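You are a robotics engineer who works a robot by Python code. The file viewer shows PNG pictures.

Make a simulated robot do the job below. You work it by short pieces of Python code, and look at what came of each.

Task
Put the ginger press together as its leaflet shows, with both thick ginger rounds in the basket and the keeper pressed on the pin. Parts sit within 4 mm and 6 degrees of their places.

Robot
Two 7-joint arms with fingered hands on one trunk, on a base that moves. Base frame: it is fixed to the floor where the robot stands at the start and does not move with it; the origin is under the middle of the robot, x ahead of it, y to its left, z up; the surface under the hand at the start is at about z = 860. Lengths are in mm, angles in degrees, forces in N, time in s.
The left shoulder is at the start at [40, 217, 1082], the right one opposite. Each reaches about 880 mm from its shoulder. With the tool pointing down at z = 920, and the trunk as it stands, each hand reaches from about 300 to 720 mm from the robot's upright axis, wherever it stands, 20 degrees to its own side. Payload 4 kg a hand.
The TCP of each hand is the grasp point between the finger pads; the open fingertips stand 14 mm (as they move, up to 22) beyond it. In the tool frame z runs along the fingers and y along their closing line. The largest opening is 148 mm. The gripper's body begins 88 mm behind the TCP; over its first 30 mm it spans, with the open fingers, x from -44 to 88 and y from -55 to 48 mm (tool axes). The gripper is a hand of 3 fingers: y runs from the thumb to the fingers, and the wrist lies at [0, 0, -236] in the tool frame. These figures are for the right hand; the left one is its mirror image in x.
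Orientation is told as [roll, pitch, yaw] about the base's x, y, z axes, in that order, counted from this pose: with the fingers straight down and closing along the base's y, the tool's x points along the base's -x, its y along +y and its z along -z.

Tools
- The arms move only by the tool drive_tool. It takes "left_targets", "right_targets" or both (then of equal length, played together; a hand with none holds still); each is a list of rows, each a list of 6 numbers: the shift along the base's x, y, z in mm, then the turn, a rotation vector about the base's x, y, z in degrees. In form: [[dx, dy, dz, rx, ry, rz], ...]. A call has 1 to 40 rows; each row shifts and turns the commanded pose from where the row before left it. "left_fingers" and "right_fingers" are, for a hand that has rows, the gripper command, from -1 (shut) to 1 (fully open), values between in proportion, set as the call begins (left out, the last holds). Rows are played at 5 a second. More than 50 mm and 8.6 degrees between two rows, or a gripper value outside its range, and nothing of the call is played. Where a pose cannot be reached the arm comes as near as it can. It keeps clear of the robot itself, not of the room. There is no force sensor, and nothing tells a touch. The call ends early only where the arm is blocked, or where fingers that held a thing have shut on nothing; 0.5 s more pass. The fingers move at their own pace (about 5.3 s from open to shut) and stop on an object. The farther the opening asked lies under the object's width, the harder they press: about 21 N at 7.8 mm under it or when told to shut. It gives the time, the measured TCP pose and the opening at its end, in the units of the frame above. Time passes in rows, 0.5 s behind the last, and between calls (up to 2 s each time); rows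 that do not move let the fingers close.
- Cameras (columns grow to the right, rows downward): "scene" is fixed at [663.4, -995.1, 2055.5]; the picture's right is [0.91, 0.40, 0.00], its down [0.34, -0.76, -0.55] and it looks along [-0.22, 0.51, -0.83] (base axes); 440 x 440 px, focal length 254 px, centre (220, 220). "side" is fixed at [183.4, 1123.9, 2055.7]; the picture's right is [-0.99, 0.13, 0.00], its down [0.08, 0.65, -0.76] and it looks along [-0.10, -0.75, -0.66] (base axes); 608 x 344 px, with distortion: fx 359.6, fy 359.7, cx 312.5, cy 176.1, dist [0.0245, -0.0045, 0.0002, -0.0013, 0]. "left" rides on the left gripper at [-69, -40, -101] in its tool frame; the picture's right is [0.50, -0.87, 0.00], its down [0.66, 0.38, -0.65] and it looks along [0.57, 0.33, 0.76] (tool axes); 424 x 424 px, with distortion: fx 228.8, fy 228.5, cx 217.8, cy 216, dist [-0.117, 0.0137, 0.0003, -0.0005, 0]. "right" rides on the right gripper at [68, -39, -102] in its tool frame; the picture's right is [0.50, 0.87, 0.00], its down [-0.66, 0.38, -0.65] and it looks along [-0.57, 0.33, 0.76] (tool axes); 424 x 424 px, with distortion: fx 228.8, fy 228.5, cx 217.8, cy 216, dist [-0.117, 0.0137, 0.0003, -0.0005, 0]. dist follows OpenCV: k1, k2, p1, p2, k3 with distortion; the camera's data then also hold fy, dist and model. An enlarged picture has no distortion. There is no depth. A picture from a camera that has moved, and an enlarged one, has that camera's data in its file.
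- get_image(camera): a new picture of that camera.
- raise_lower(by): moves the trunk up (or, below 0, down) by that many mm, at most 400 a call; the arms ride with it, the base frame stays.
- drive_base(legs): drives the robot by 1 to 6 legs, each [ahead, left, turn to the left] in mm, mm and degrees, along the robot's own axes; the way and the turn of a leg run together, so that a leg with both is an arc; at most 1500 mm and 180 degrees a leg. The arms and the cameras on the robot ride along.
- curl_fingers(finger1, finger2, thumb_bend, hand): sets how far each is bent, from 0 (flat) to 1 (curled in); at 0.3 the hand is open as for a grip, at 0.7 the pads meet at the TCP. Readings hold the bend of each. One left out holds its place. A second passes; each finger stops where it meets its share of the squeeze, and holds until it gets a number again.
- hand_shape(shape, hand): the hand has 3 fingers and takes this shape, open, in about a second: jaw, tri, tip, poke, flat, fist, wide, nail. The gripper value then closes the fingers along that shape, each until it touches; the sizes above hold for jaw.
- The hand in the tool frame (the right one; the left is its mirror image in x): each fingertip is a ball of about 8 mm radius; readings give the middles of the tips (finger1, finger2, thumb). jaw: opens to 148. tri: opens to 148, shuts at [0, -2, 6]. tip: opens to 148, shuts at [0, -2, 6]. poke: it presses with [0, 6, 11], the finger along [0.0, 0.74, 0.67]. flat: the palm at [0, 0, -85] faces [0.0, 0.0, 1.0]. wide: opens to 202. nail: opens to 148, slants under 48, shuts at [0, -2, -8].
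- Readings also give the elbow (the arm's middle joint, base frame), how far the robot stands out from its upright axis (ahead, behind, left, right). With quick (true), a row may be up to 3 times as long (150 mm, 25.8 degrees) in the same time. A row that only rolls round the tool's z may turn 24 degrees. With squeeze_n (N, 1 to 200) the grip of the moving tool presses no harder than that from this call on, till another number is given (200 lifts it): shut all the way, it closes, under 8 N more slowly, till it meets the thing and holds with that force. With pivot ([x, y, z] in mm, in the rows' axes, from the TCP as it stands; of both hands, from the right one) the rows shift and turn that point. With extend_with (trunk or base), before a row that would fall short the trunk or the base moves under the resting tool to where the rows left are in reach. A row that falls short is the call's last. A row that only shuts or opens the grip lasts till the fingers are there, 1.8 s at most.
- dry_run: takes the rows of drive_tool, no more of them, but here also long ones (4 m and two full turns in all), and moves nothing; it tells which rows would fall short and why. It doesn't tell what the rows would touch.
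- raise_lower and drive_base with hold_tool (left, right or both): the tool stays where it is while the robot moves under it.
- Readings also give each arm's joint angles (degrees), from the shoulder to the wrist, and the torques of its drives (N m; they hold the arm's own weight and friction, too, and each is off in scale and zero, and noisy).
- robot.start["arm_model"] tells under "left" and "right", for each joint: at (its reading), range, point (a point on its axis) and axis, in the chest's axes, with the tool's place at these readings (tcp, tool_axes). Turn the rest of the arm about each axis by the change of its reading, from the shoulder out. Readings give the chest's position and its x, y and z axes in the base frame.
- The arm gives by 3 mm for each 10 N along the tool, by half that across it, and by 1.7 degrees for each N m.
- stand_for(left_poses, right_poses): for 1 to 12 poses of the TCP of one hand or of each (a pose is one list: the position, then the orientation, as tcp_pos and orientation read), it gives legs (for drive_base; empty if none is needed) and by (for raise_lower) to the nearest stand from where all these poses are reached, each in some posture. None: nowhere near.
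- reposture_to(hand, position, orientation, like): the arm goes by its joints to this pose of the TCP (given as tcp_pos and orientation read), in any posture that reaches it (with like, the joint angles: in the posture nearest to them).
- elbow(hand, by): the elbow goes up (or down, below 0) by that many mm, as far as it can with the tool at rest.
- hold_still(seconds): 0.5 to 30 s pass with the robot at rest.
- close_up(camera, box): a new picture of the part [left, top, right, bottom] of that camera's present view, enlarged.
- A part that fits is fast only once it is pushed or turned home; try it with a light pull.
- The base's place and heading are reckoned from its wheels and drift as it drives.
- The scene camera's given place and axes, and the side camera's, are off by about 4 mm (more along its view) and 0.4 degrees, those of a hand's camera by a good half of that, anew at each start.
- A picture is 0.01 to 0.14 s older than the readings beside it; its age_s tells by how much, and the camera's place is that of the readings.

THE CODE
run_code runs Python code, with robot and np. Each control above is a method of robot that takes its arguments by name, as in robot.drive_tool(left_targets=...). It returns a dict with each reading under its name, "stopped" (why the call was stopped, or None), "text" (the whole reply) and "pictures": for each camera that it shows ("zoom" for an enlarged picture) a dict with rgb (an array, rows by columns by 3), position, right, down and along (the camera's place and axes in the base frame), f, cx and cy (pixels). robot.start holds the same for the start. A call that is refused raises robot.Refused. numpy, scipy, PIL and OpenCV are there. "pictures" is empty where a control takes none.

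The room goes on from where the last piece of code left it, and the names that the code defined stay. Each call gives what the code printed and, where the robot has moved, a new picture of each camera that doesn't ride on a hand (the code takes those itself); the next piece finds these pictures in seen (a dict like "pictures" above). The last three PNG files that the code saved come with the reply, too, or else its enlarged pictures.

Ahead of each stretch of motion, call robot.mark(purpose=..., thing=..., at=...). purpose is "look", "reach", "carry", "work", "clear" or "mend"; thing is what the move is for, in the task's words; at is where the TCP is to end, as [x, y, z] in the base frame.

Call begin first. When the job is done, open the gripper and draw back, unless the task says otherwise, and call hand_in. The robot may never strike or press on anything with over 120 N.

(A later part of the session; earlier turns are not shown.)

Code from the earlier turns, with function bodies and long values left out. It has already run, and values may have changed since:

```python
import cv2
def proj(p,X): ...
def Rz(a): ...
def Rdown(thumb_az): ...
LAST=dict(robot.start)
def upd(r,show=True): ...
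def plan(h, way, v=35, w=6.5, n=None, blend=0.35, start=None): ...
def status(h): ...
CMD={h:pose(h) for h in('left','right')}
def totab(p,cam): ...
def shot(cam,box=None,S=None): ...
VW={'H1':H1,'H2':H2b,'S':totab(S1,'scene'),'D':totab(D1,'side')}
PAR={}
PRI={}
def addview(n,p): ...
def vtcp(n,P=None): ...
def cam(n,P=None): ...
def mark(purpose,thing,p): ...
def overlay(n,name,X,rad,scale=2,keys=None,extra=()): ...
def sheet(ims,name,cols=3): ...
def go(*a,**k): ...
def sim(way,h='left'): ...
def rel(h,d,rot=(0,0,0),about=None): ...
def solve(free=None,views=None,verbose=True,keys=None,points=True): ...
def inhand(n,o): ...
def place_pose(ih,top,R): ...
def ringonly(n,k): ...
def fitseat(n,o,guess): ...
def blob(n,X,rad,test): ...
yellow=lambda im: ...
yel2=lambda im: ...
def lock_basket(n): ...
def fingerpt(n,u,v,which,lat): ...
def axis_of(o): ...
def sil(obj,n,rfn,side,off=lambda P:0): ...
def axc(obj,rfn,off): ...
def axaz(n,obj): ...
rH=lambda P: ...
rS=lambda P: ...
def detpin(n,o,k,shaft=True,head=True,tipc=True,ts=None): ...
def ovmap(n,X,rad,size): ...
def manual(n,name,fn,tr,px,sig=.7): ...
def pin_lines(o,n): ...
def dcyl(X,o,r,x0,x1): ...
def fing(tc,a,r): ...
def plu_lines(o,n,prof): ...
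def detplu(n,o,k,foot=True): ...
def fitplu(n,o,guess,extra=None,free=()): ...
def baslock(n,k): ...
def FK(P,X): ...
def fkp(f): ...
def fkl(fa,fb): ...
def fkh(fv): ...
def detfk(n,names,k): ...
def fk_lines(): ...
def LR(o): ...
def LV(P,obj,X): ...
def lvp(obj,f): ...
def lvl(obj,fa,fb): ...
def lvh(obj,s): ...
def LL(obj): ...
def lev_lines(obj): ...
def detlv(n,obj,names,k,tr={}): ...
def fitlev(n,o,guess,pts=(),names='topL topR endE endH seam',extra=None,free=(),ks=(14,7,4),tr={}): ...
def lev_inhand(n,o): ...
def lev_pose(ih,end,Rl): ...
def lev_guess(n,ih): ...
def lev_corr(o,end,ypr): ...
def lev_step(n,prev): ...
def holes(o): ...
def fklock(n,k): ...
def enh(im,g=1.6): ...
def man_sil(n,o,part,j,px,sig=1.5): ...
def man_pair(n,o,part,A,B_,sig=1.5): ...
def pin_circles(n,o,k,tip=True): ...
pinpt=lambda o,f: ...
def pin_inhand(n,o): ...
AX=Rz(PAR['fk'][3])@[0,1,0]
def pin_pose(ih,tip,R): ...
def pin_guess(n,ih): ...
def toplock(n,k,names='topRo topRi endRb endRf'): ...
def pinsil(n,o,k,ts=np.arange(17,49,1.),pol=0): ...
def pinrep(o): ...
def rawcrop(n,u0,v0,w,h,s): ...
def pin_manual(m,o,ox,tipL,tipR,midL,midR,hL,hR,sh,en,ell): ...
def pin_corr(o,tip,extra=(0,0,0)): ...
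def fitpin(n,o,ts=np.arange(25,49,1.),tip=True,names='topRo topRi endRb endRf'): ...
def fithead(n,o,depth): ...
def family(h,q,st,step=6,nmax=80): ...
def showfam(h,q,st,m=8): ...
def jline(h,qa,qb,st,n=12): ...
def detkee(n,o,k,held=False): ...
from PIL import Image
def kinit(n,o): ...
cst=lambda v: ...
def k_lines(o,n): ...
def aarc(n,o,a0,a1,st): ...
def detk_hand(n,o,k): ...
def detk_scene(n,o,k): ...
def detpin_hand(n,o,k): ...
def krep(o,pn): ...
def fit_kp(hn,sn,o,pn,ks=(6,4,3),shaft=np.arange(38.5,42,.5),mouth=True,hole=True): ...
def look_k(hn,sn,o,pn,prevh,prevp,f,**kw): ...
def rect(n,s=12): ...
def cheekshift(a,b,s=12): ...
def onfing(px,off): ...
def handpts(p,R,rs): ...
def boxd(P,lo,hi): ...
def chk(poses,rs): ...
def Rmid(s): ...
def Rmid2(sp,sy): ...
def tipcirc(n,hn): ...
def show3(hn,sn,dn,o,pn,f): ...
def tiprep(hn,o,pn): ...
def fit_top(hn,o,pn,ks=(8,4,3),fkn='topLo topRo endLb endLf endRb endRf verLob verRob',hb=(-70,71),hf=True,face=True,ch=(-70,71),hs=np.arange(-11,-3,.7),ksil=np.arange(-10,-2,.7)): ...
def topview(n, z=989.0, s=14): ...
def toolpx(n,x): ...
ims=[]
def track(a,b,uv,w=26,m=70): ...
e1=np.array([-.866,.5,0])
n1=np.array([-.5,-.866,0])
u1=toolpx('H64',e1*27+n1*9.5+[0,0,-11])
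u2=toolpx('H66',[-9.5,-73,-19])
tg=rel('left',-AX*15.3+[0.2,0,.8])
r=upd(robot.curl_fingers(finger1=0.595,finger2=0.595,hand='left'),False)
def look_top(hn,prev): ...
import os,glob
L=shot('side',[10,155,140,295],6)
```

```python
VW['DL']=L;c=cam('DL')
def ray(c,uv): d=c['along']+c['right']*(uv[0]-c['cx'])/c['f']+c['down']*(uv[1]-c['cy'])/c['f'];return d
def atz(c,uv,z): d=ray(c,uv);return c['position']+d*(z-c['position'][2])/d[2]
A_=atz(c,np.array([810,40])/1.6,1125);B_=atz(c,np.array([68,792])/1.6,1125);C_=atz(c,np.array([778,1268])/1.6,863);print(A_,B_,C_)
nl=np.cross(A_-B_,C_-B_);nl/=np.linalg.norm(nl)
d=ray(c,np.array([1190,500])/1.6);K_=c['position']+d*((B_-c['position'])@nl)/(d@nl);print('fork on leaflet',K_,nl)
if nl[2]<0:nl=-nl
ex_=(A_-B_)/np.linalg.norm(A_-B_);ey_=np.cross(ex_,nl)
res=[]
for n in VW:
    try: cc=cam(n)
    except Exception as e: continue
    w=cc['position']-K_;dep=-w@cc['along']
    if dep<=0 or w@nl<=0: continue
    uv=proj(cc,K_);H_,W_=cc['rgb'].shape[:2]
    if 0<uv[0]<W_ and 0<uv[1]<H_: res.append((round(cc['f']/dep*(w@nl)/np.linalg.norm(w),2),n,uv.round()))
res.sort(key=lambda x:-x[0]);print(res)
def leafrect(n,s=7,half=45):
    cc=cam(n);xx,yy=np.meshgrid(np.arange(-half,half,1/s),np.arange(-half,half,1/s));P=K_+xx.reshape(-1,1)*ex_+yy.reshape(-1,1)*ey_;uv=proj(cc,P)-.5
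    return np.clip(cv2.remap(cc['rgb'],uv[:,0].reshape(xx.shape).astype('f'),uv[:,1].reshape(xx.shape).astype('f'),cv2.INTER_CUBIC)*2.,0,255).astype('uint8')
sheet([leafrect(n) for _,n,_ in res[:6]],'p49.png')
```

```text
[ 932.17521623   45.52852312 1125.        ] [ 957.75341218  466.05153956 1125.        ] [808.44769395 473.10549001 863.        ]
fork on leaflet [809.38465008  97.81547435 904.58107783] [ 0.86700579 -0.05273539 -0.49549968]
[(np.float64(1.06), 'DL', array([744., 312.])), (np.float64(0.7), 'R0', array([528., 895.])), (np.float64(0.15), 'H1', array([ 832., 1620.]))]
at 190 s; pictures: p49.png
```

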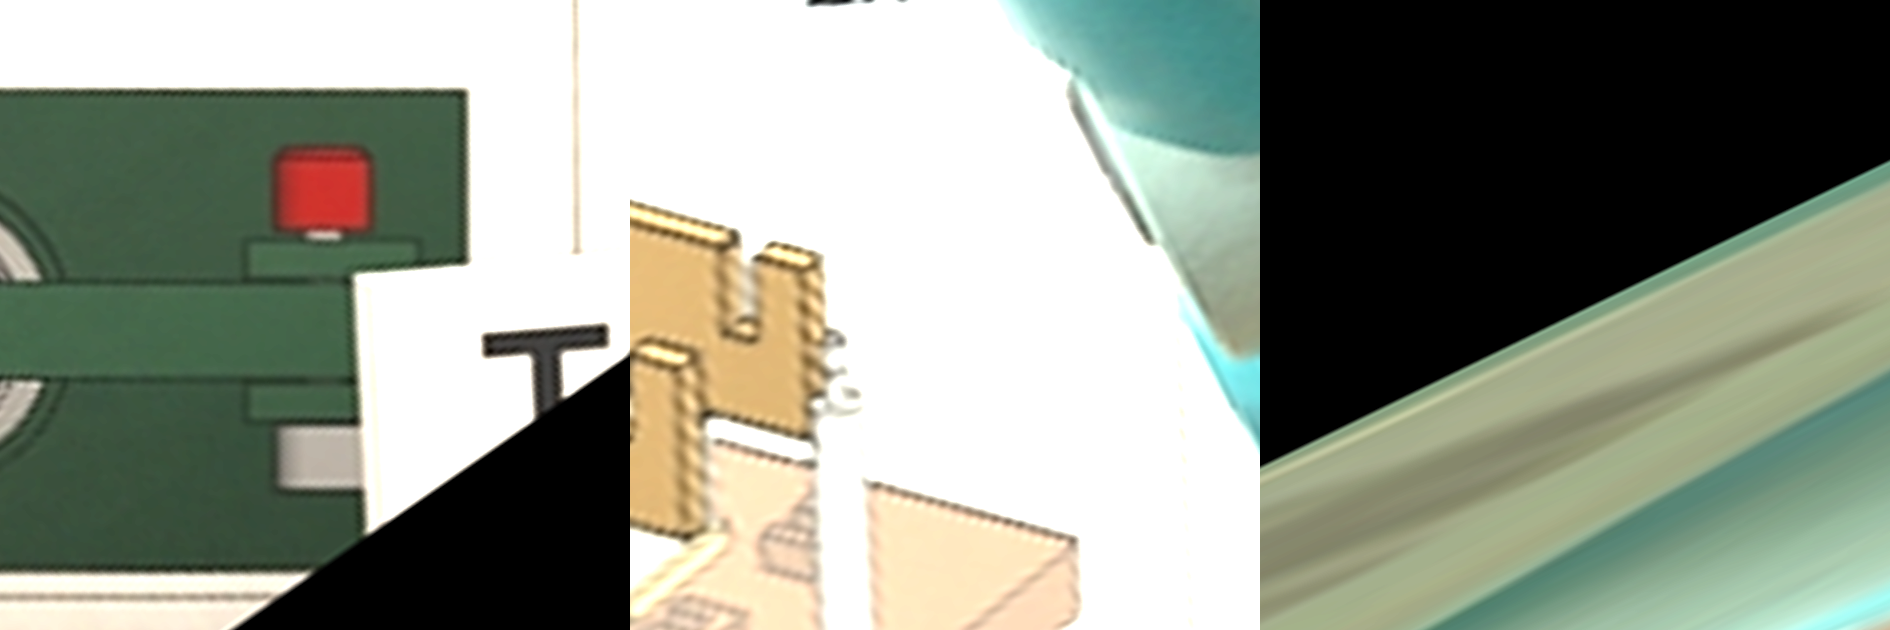

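```python
acc=[]
s=20
for i,(dx,dy,w) in enumerate([(0,0,40),(1,0,41),(0,1,37),(2,1,35),(1,2,43),(-1,0,33),(0,-1,39),(-2,-1,45)]):
    r=robot.close_up(camera='side',box=[115+dx,188+dy,115+dx+w,188+dy+w]);p=r['pictures']['zoom'];VW['tmp']=totab(p,'side');cc=cam('tmp')
    xx,yy=np.meshgrid(np.arange(-20,25,1/s),np.arange(-36,40,1/s));P=K_+xx.reshape(-1,1)*ex_+yy.reshape(-1,1)*ey_;uv=proj(cc,P)-.5
    acc.append(cv2.remap(cc['rgb'],uv[:,0].reshape(xx.shape).astype('f'),uv[:,1].reshape(xx.shape).astype('f'),cv2.INTER_CUBIC).astype('f'))
VW.pop('tmp');A=np.mean(acc,0)
im=np.clip(np.rot90(A,-1)*2,0,255).astype('uint8').copy()
pl_=np.full((500,im.shape[1],3),255,'uint8')
prof={}
for nm,(x0,x1),col in(('axis',(-.5,2.5),(0,0,0)),('side',(-4.5,-2.8),(255,0,0)),('cheek',(-9,-6.5),(0,160,0))):
    pr_=A[:,int((x0+20)*s):int((x1+20)*s)].mean((1,2));prof[nm]=pr_;cv2.polylines(pl_,[np.stack([len(pr_)-1-np.arange(len(pr_)),495-pr_*(4 if nm!='cheek' else 8)],1).astype('int32')],False,col,1)
    from scipy.signal import find_peaks
    print(nm,[round(-36+j/s,2) for j in find_peaks(-pr_,prominence=2)[0]])
Image.fromarray(np.vstack([im,pl_])).save('p50.png')
```

```text
axis [np.float64(-32.0), np.float64(-25.85), np.float64(-24.05), np.float64(-22.55), np.float64(-13.95), np.float64(-12.5), np.float64(-10.6), np.float64(-5.35), np.float64(9.45), np.float64(13.6), np.float64(15.2), np.float64(23.25), np.float64(25.15), np.float64(34.7), np.float64(36.15), np.float64(38.4)]
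side [np.float64(-32.0), np.float64(-23.95), np.float64(-22.6), np.float64(-13.75), np.float64(-12.25), np.float64(-10.9), np.float64(-7.3), np.float64(-5.05), np.float64(7.5), np.float64(9.3), np.float64(13.6), np.float64(15.2), np.float64(23.15), np.float64(25.1), np.float64(34.45), np.float64(36.2), np.float64(38.4)]
cheek [np.float64(-32.0), np.float64(-12.35), np.float64(-10.95), np.float64(-7.05), np.float64(-5.05), np.float64(7.4), np.float64(9.3), np.float64(13.45), np.float64(15.15), np.float64(36.15), np.float64(38.3)]
at 190 s; pictures: p50.png
```

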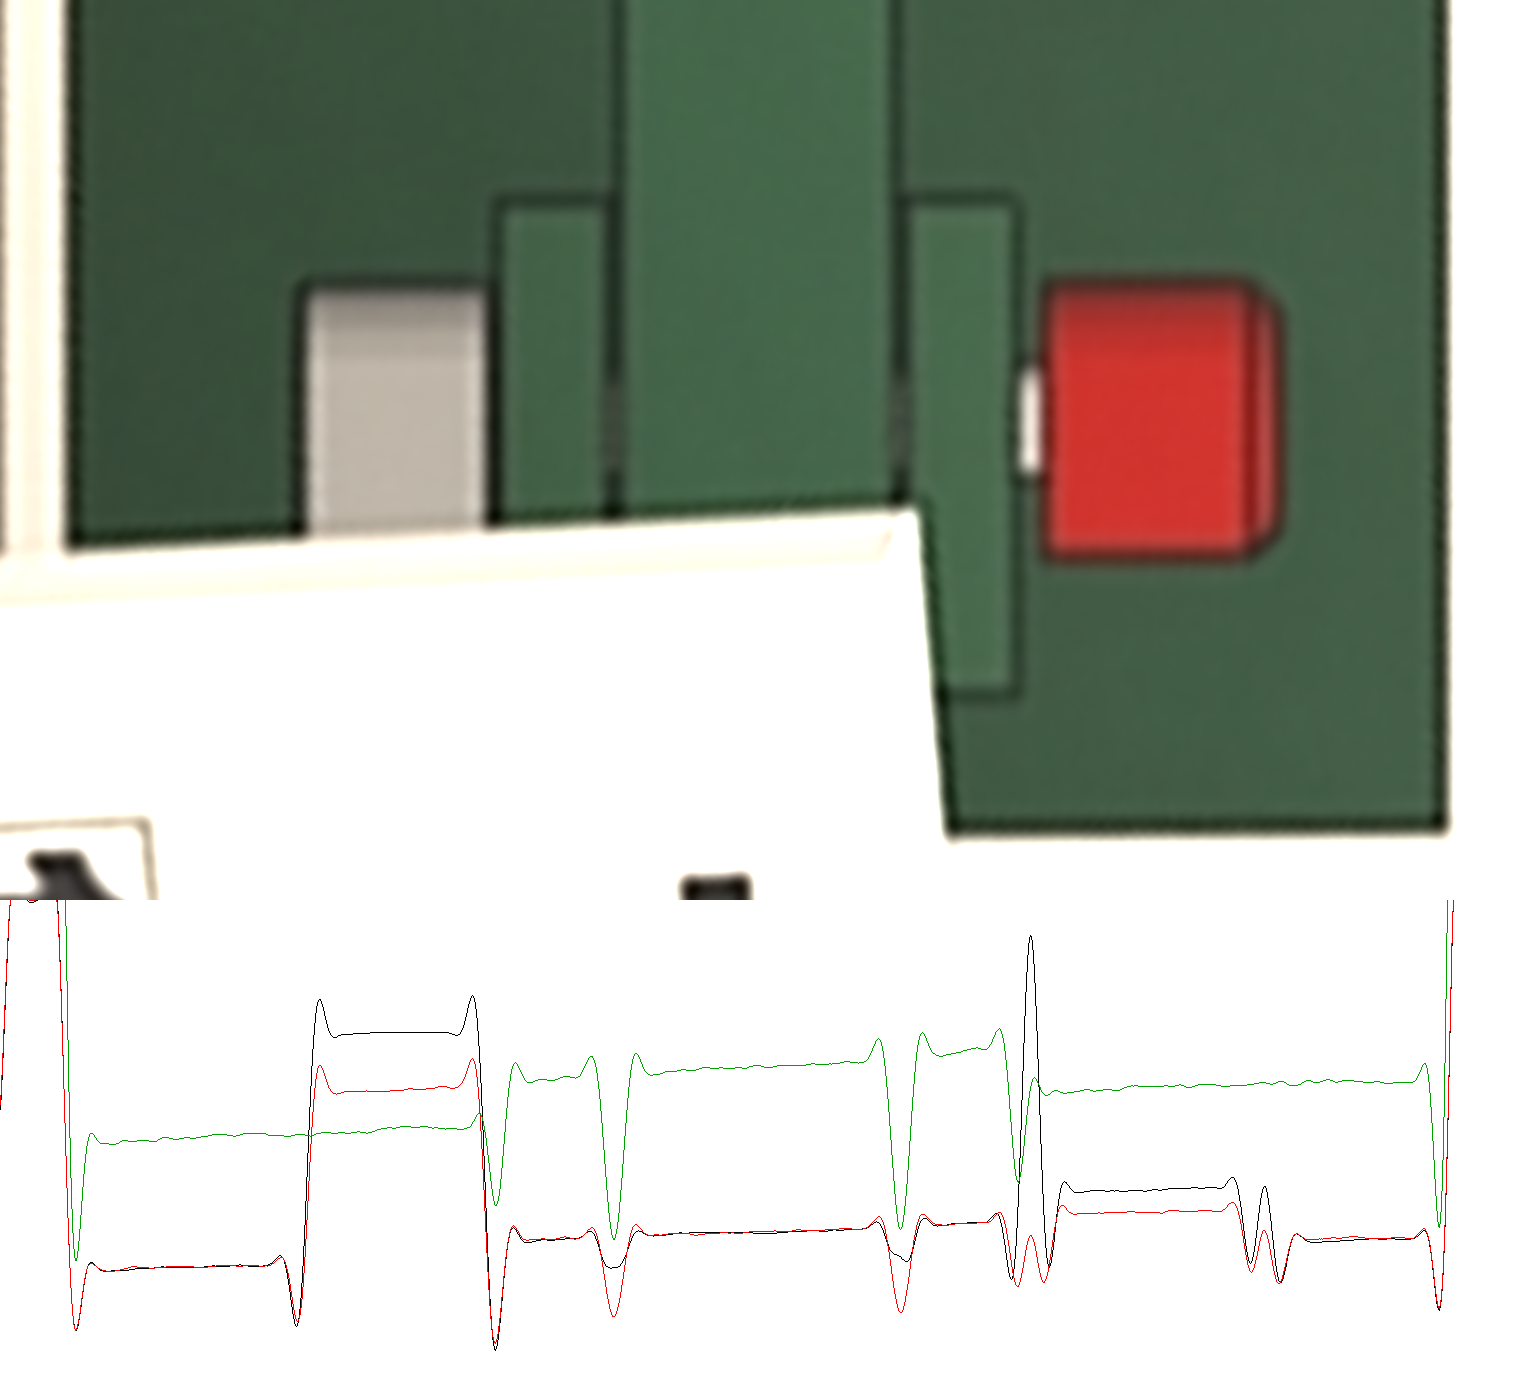

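```python
tg=rel('left',-AX*15.0+[0.7,0,1.0])
mark('work','keeper (light pull)',tg[0])
r=go('left',way=[tg],n=4,squeeze_n=10)
look_top('H68','H67');tiprep('H68','kh@66','pin@66')
sheet([topview(n) for n in('H67','H68')],'p51.png',cols=1)
sheet([overlay('H68',None,np.array([947.5,-425,992]),62,1000,keys=['zz'])],'p52.png')
```

```text
left t 191.2 tcp [ 948.1 -417.5  995.5] off [-0.2  1.   0.1] [-0.1  -0.1   0.12] w 77.4 tips [[-25.2, 15.5, 6.4], [24.4, 14.3, 5.3], [0.0, -74.5, 3.5]] 
   q [41.1, 72.0, -37.8, 75.9, -146.0, 117.2, -68.2] elbow [ 783. -206. 1237.] tau [14.39, 8.3, 4.59, 1.13, 0.02, 0.13, -0.01] chest [163.4, -358.0, 1317.0] base [158.9, -355.5, -75.1]
cost 20.8 80
v_H68 [-0.16 -0.19 -0.21 -0.    0.   -0.  ] +- [0.03 0.02 0.05 0.01 0.01 0.01]
pair - keeper face [[24.4, -1.0, 1.5], [-25.2, -2.0, 2.4]] thumb - head [ -0.1 -21.4  -5. ]
at 191 s; pictures: scene, side, p51.png, p52.png
```

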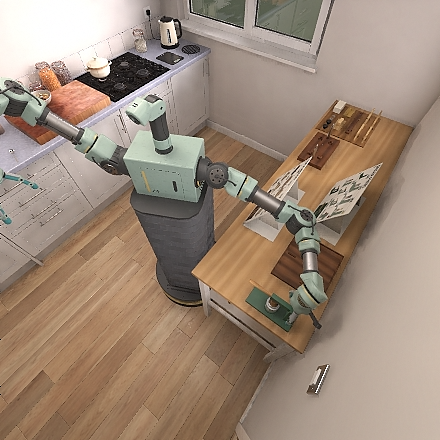

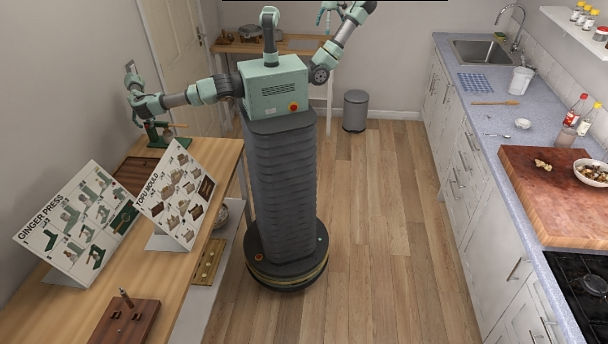

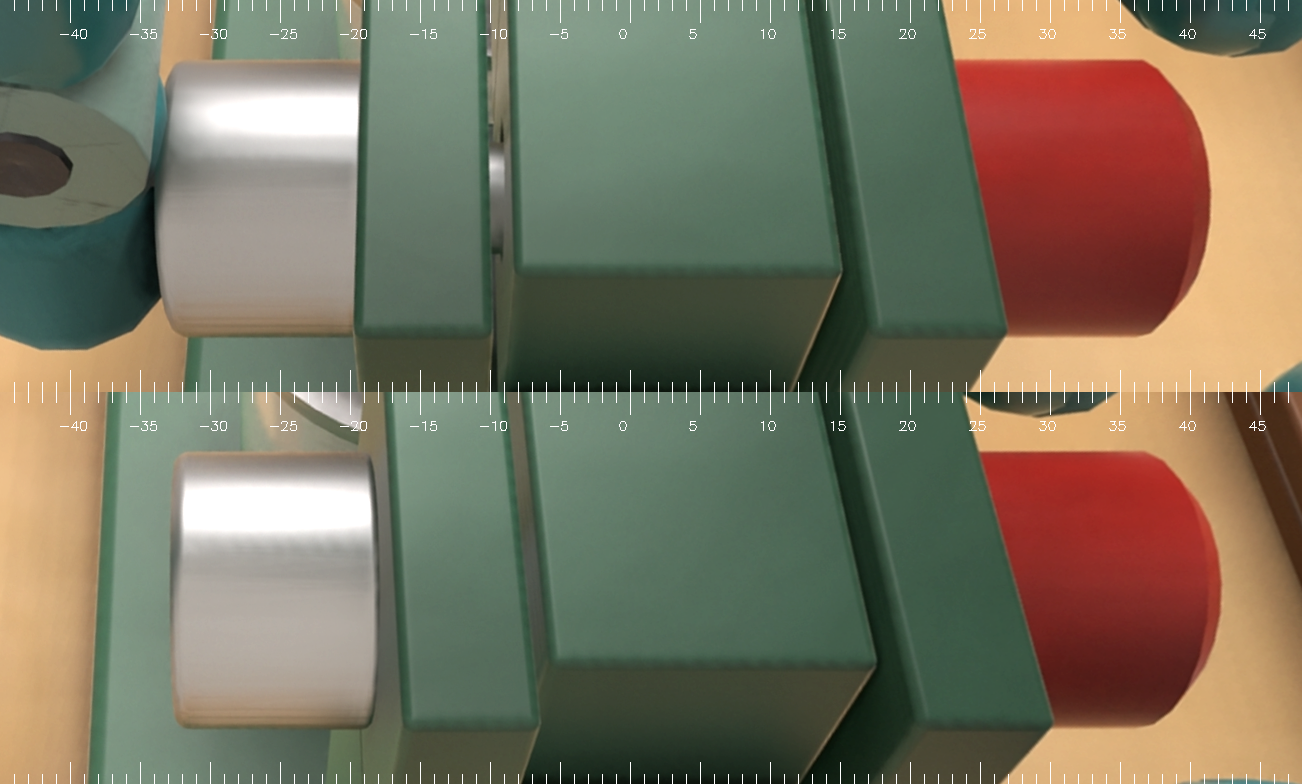

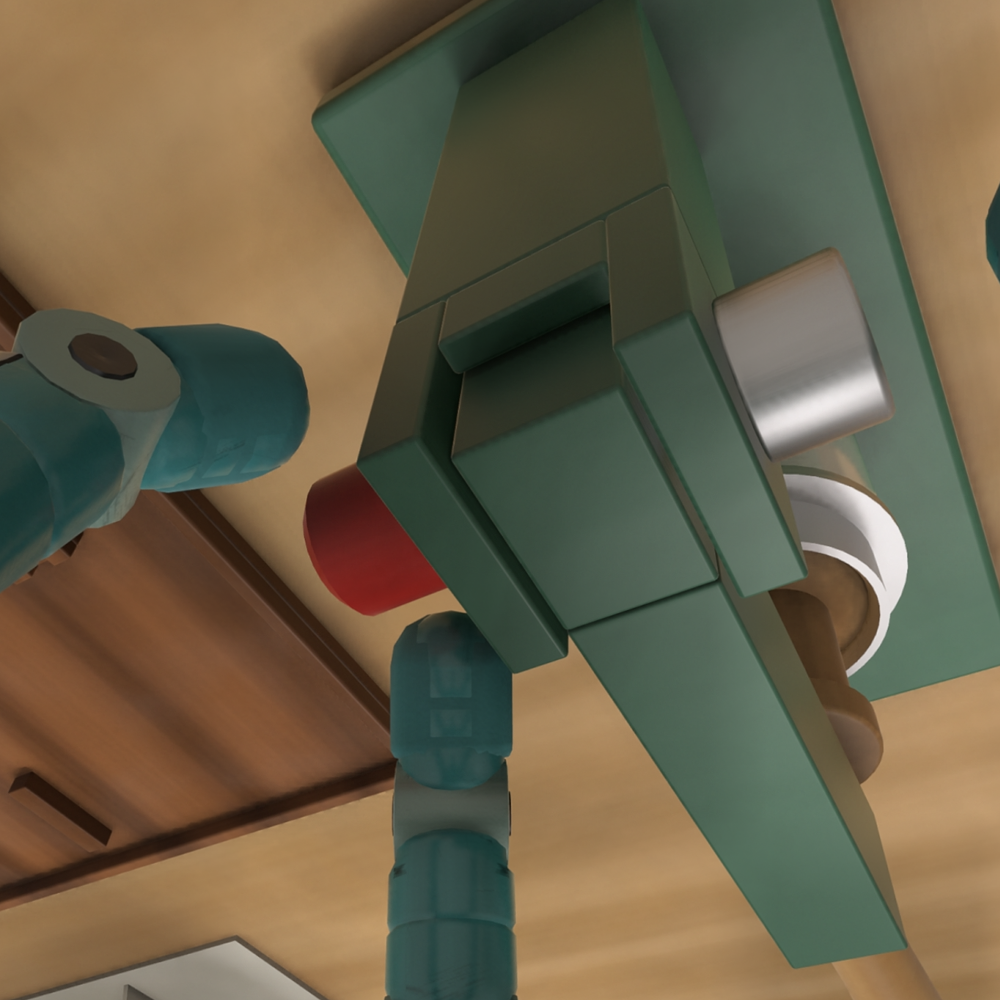

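```python
tg=rel('left',AX*5.5)
mark('work','keeper (light pull)',tg[0])
r=upd(robot.curl_fingers(finger1=0.67,finger2=0.67,hand='left'),False);status('left');print(LAST['left_bend'],r['stopped'])
look_top('H69','H68');tiprep('H69','kh@66','pin@66')
r=go('left',way=[tg],n=4)
look_top('H70','H69');tiprep('H70','kh@66','pin@66')
sheet([topview(n) for n in('H68','H69','H70')],'p53.png',cols=1)
sheet([overlay('H70',None,np.array([947.5,-425,992]),62,1000,keys=['zz'])],'p54.png')
```

```text
left t 192.6 tcp [ 948.1 -417.6  995.5] off [-0.2  0.9  0.1] [-0.1  -0.1   0.12] w 68.5 tips [[-15.5, 7.6, 7.3], [14.7, 7.8, 6.4], [0.0, -74.5, 3.5]] 
   q [41.1, 72.0, -37.9, 75.9, -146.0, 117.2, -68.2] elbow [ 783. -206. 1237.] tau [14.23, 8.57, 4.79, 1.25, 0.15, 0.08, 0.02] chest [163.5, -357.8, 1317.0] base [158.9, -355.5, -75.1]
[0.64, 0.64, 0.4] None
cost 26.3 81
v_H69 [-0.36 -0.73 -0.11 -0.    0.   -0.  ] +- [0.03 0.02 0.05 0.01 0.01 0.01]
pair - keeper face [[14.6, -9.3, 0.0], [-15.6, -9.0, 0.9]] thumb - head [ -0.2 -22.   -4.8]
left t 193.7 tcp [ 946.7 -415.5  996.1] off [-1.7 -2.5  0.7] [-0.1  -0.1  -0.08] w 68.2 tips [[-15.0, 7.1, 7.5], [15.4, 7.7, 6.5], [0.0, -74.5, 3.5]] 
   q [40.2, 72.6, -37.4, 76.4, -145.2, 116.5, -67.9] elbow [ 790. -203. 1236.] tau [11.57, 9.59, 4.33, 1.14, 0.06, 0.42, 0.07] chest [165.4, -358.8, 1316.9] base [158.9, -355.6, -75.1]
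cost 28.7 81
v_H70 [-0.09 -1.09 -0.67  0.    0.    0.  ] +- [0.03 0.02 0.05 0.01 0.01 0.01]
pair - keeper face [[14.0, -7.3, -0.5], [-16.4, -6.5, 0.5]] thumb - head [ -0.5 -19.4  -5. ]
at 194 s; pictures: scene, side, p53.png, p54.png
```

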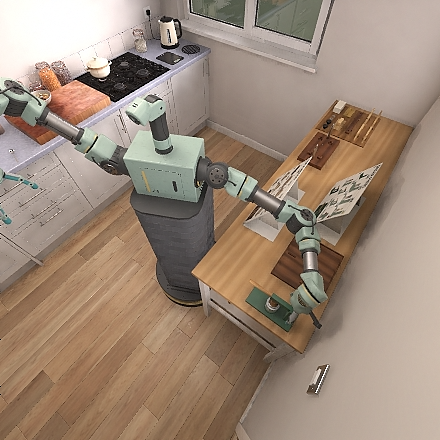

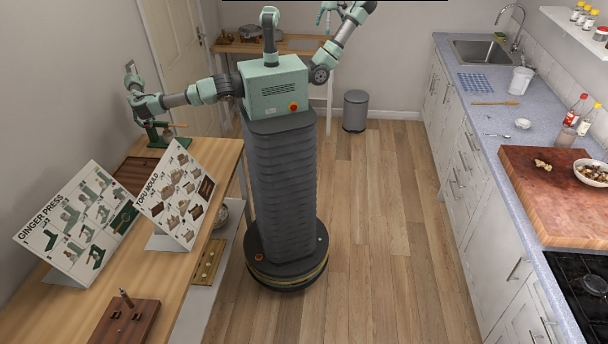

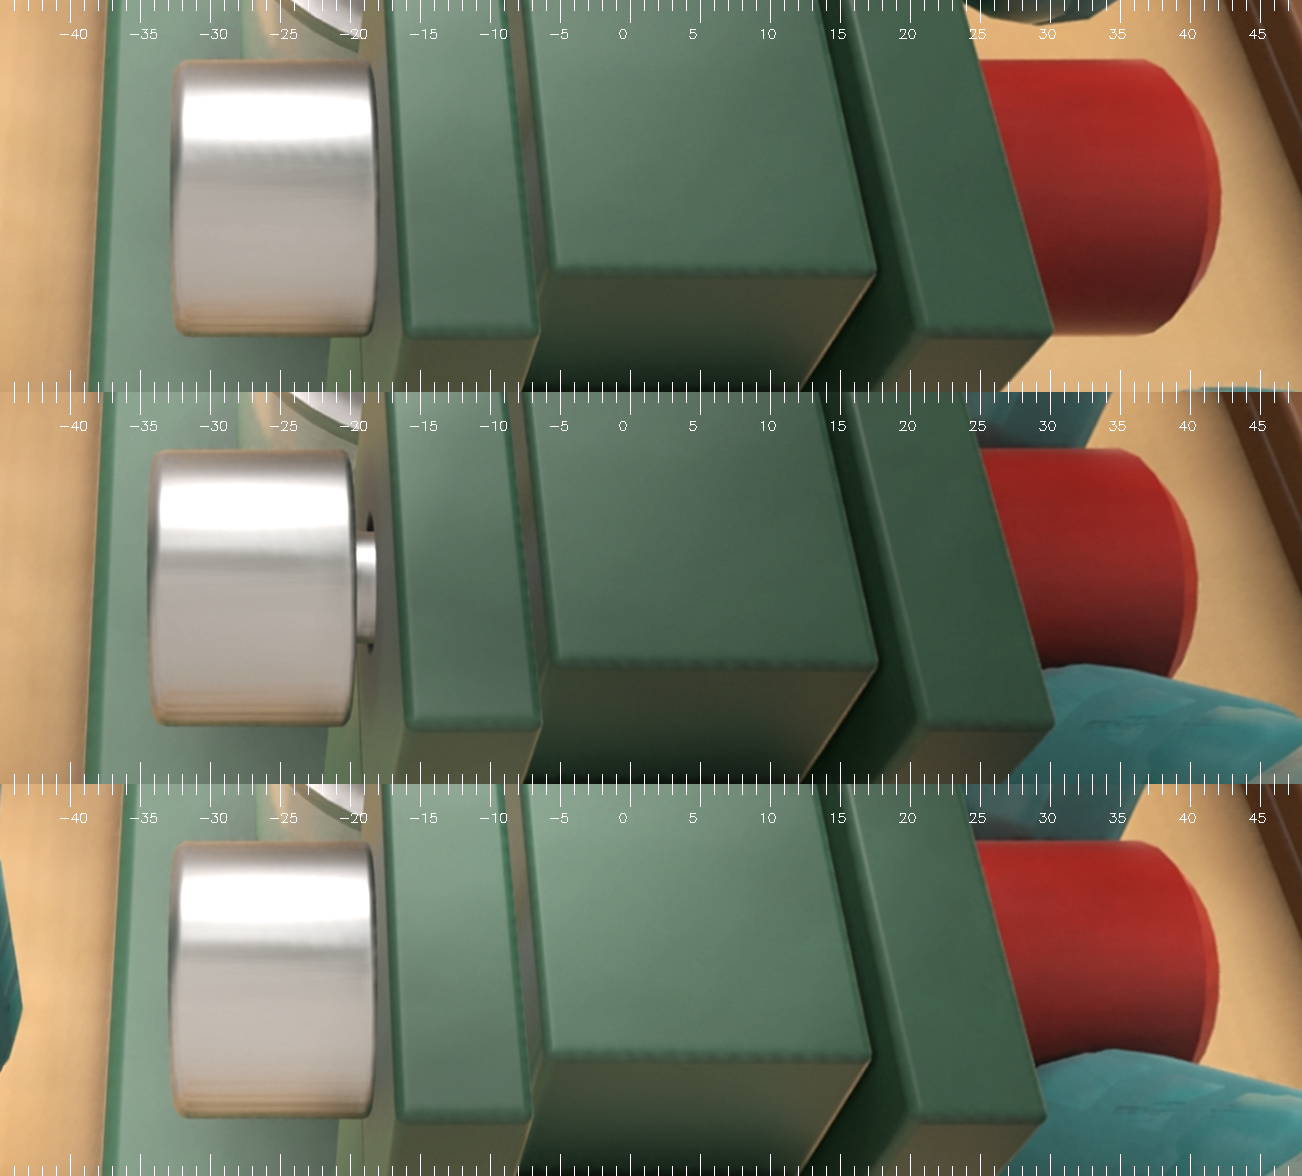

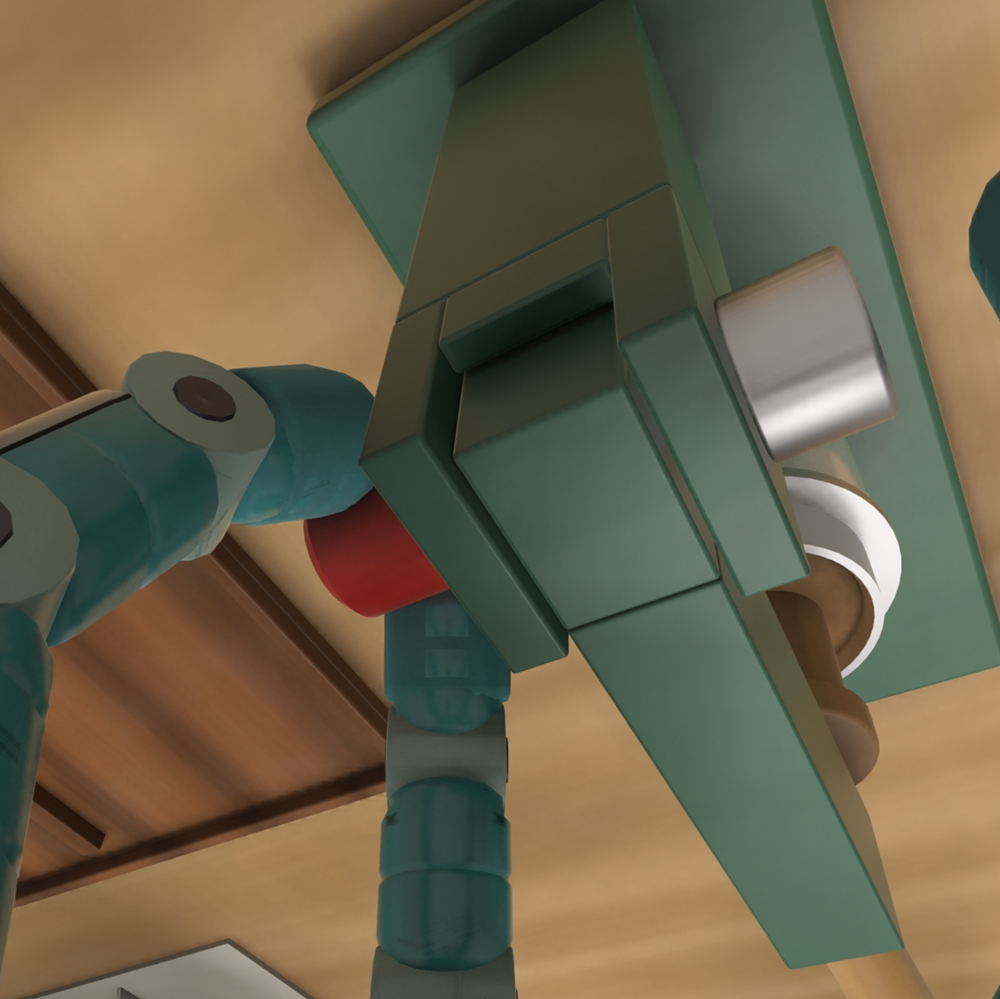

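```python
tg=rel('left',AX*3.2)
mark('work','keeper (light pull)',tg[0])
r=go('left',way=[tg],n=3)
look_top('H71','H70');tiprep('H71','kh@66','pin@66')
addview('S23',shot('scene',[245,270,328,348],6))
sheet([topview(n) for n in('H68','H70','H71')],'p55.png',cols=1)
sheet([overlay('S23',None,np.array([920,-437,970]),110,900,keys=['zz'],extra=fk_lines())],'p56.png')
```

```text
left t 194.6 tcp [ 947.  -413.4  995.5] off [-1.4 -3.6  0.1] [-0.2  -0.1  -0.08] w 66.6 tips [[-15.3, 5.1, 7.5], [14.1, 4.6, 7.1], [0.0, -74.5, 3.5]] 
   q [39.3, 73.1, -37.0, 76.9, -144.5, 115.9, -67.6] elbow [ 787. -198. 1234.] tau [9.99, 10.31, 3.71, 0.76, -0.07, 0.83, 0.03] chest [164.3, -358.8, 1316.0] base [158.9, -355.6, -75.1]
cost 33.2 85
v_H71 [-0.   -0.22 -0.49 -0.    0.   -0.  ] +- [0.03 0.02 0.05 0.01 0.01 0.01]
pair - keeper face [[14.5, -6.9, -1.0], [-14.9, -7.2, -0.6]] thumb - head [ -0.4 -17.1  -5.3]
at 195 s; pictures: scene, side, p55.png, p56.png
```

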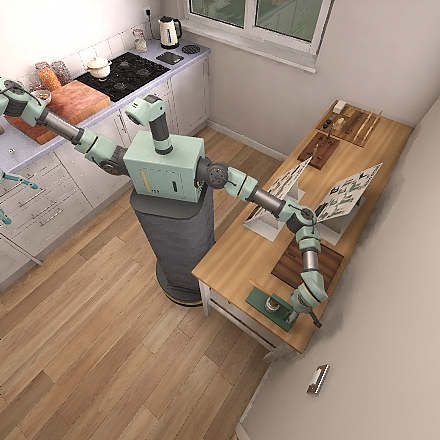

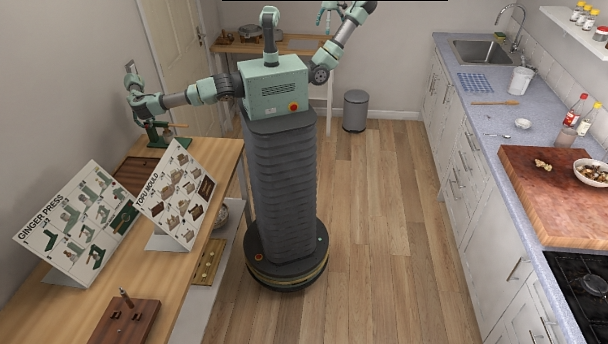

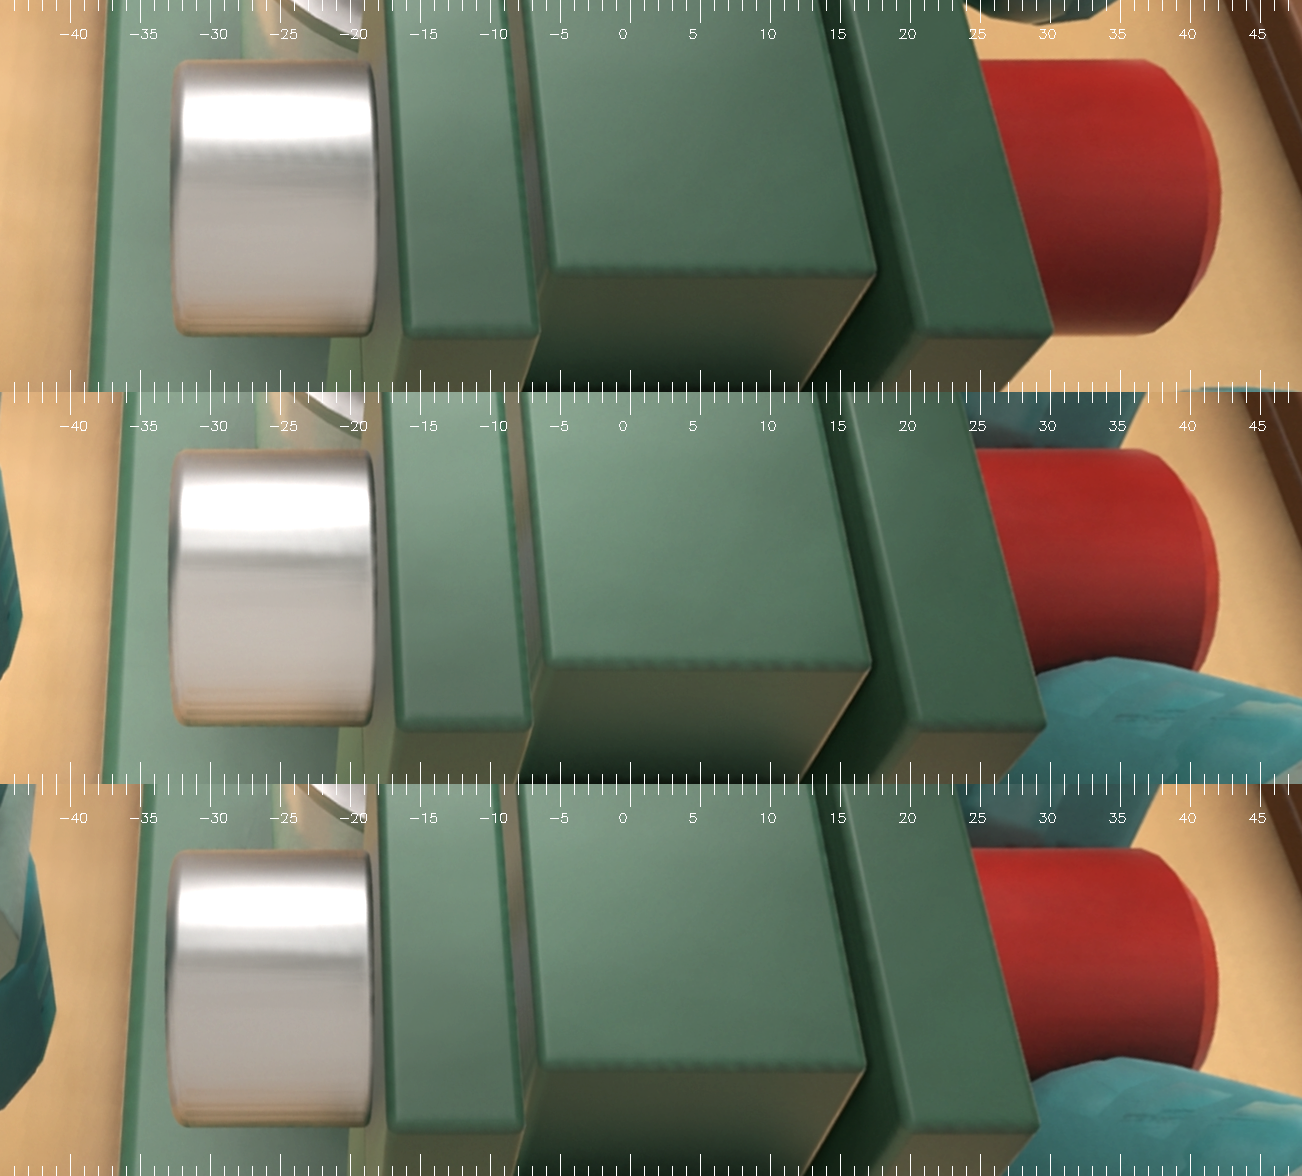

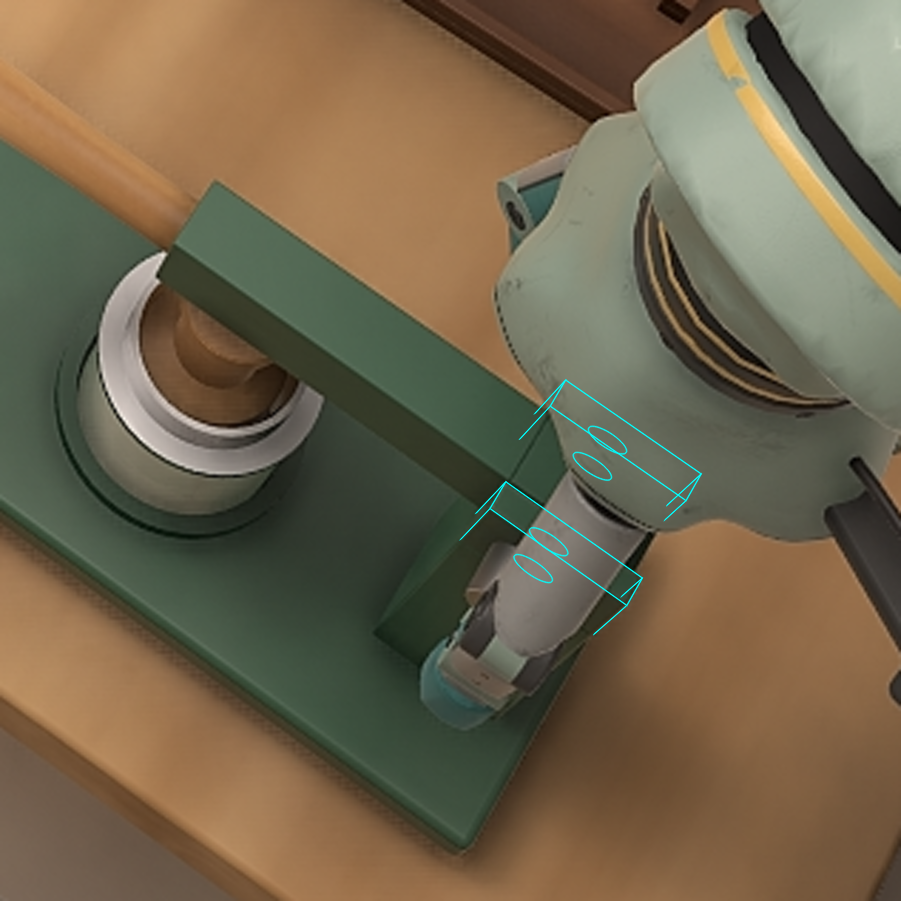

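```python
p0,R0_=CMD['left']
up=(p0+[-2,0,62],R0_);back=(np.array([850,-345,1130.]),Rz(-0.4)@Rdown(-90))
sim([up,back])
ps=plan('left',[up,back],v=22)
chk(ps,[82,82,82])
go('left',poses=ps,dry=True)
```

```text
0          [  50   75  -41   79 -149  128  -74] elbow [ 793. -199. 1262.] 30 wall tofu 117 err 0.0
1          [  38  103  -40  110 -113  104  -48] elbow [ 751.  -84. 1380.] 46 wall tofu 179 err 0.0
0 [ 948. -410. 1002.] [  42   73  -38   76 -146  118  -69] dq 2 28 wall fing wall 47 post 23 pin 7 lev 30 zmin 980 0.0
1 [ 948. -410. 1015.] [  43   73  -39   77 -147  120  -70] dq 2 29 wall fing wall 47 post 24 pin 8 lev 32 zmin 993 0.0
2 [ 947. -410. 1035.] [  46   74  -40   77 -148  123  -72] dq 3 29 wall fing wall 48 post 29 pin 20 lev 36 zmin 1013 0.0
3 [ 944. -408. 1053.] [  48   76  -41   79 -148  126  -72] dq 3 33 wall fing wall 51 post 38 pin 35 lev 44 zmin 1031 0.0
4 [ 934. -401. 1067.] [  47   78  -39   83 -146  127  -71] dq 4 42 wall fing wall 61 post 46 pin 47 lev 51 zmin 1045 0.0
5 [ 920. -392. 1077.] [  44   81  -37   88 -142  125  -67] dq 5 56 wall fing wall 75 post 54 pin 60 lev 57 zmin 1057 0.0
6 [ 906. -383. 1088.] [  40   85  -35   93 -137  122  -63] dq 5 70 wall fing wall 89 post 67 pin 76 lev 66 zmin 1069 0.0
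7 [ 892. -373. 1098.] [  37   90  -34   98 -130  118  -58] dq 6 84 wall fing wall 103 post 83 pin 92 lev 76 zmin 1080 0.0
8 [ 878. -364. 1109.] [  36   94  -34  102 -124  113  -54] dq 7 98 wall fing wall 117 post 100 pin 109 lev 88 zmin 1092 0.0
9 [ 864. -354. 1119.] [  36   99  -37  106 -118  108  -50] dq 6 112 wall fing wall 131 post 117 pin 126 lev 99 zmin 1103 0.0
10 [ 855. -348. 1126.] [  38  101  -39  108 -115  106  -49] dq 3 122 wall fing wall 140 post 129 pin 138 lev 107 zmin 1111 0.0
11 [ 850. -345. 1130.] [  39  102  -40  109 -114  105  -48] dq 1 126 wall fing wall 145 post 134 pin 144 lev 111 zmin 1115 0.0
12 every row is in reach
left fingertips at the last pose, as now bent (base frame): [[791.0, -498.0, 1123.0], [762.0, -492.0, 1123.0], [760.0, -572.0, 1126.0]]
at 195 s; pictures: scene, side
```

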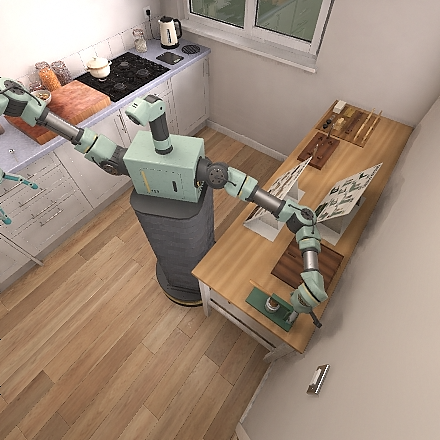

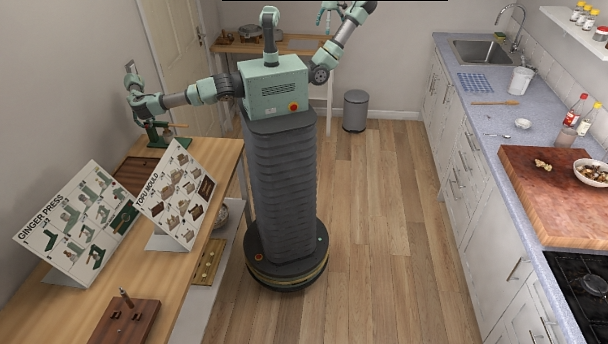

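```python
mark('clear','ginger press',back[0])
r=upd(robot.curl_fingers(finger1=0.3,finger2=0.3,thumb_bend=0.3,hand='left'),False);status('left')
r=go('left',poses=ps)
addview('H72',shot('left',[0,0,424,424],6));addview('S24',shot('scene',[235,265,328,348],6));addview('D28',shot('side',[120,100,221,165],6))
sheet([overlay('S24',None,np.array([870,-437,940]),170,1000,keys=['zz']),overlay('D28',None,np.array([870,-437,940]),170,1000,keys=['zz'])],'p57.png')
sheet([overlay('H72',None,np.array([870,-437,960]),170,1200,keys=['zz'])],'p58.png')
```

```text
left t 195.9 tcp [ 947.8 -408.8  994.8] off [-0.6  1.  -0.6] [-0.1  -0.1   0.22] w 89.3 tips [[-39.2, 19.6, 12.6], [36.6, 19.6, 11.9], [0.1, -77.4, 6.7]] 
   q [39.1, 73.4, -36.9, 76.8, -144.4, 115.8, -67.7] elbow [ 784. -197. 1239.] tau [14.16, 8.44, 4.33, 1.44, 0.09, 0.15, -0.03] chest [165.5, -357.8, 1315.9] base [158.9, -355.5, -75.1]
left t 198.8 tcp [ 848.1 -344.3 1129.5] off [-1.9  0.7 -0.5] [ 0.4  -0.   -0.08] w 126.8 tips [[-70.8, 41.4, 4.7], [70.4, 41.4, 6.8], [-0.1, -81.9, 5.6]] 
   q [41.3, 102.8, -42.0, 110.3, -114.3, 105.2, -48.0] elbow [ 751.  -83. 1380.] tau [7.08, 8.81, 4.62, -0.43, 0.19, -0.02, 0.04] chest [165.0, -357.3, 1315.9] base [158.9, -355.5, -75.1]
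at 199 s; pictures: scene, side, p57.png, p58.png
```

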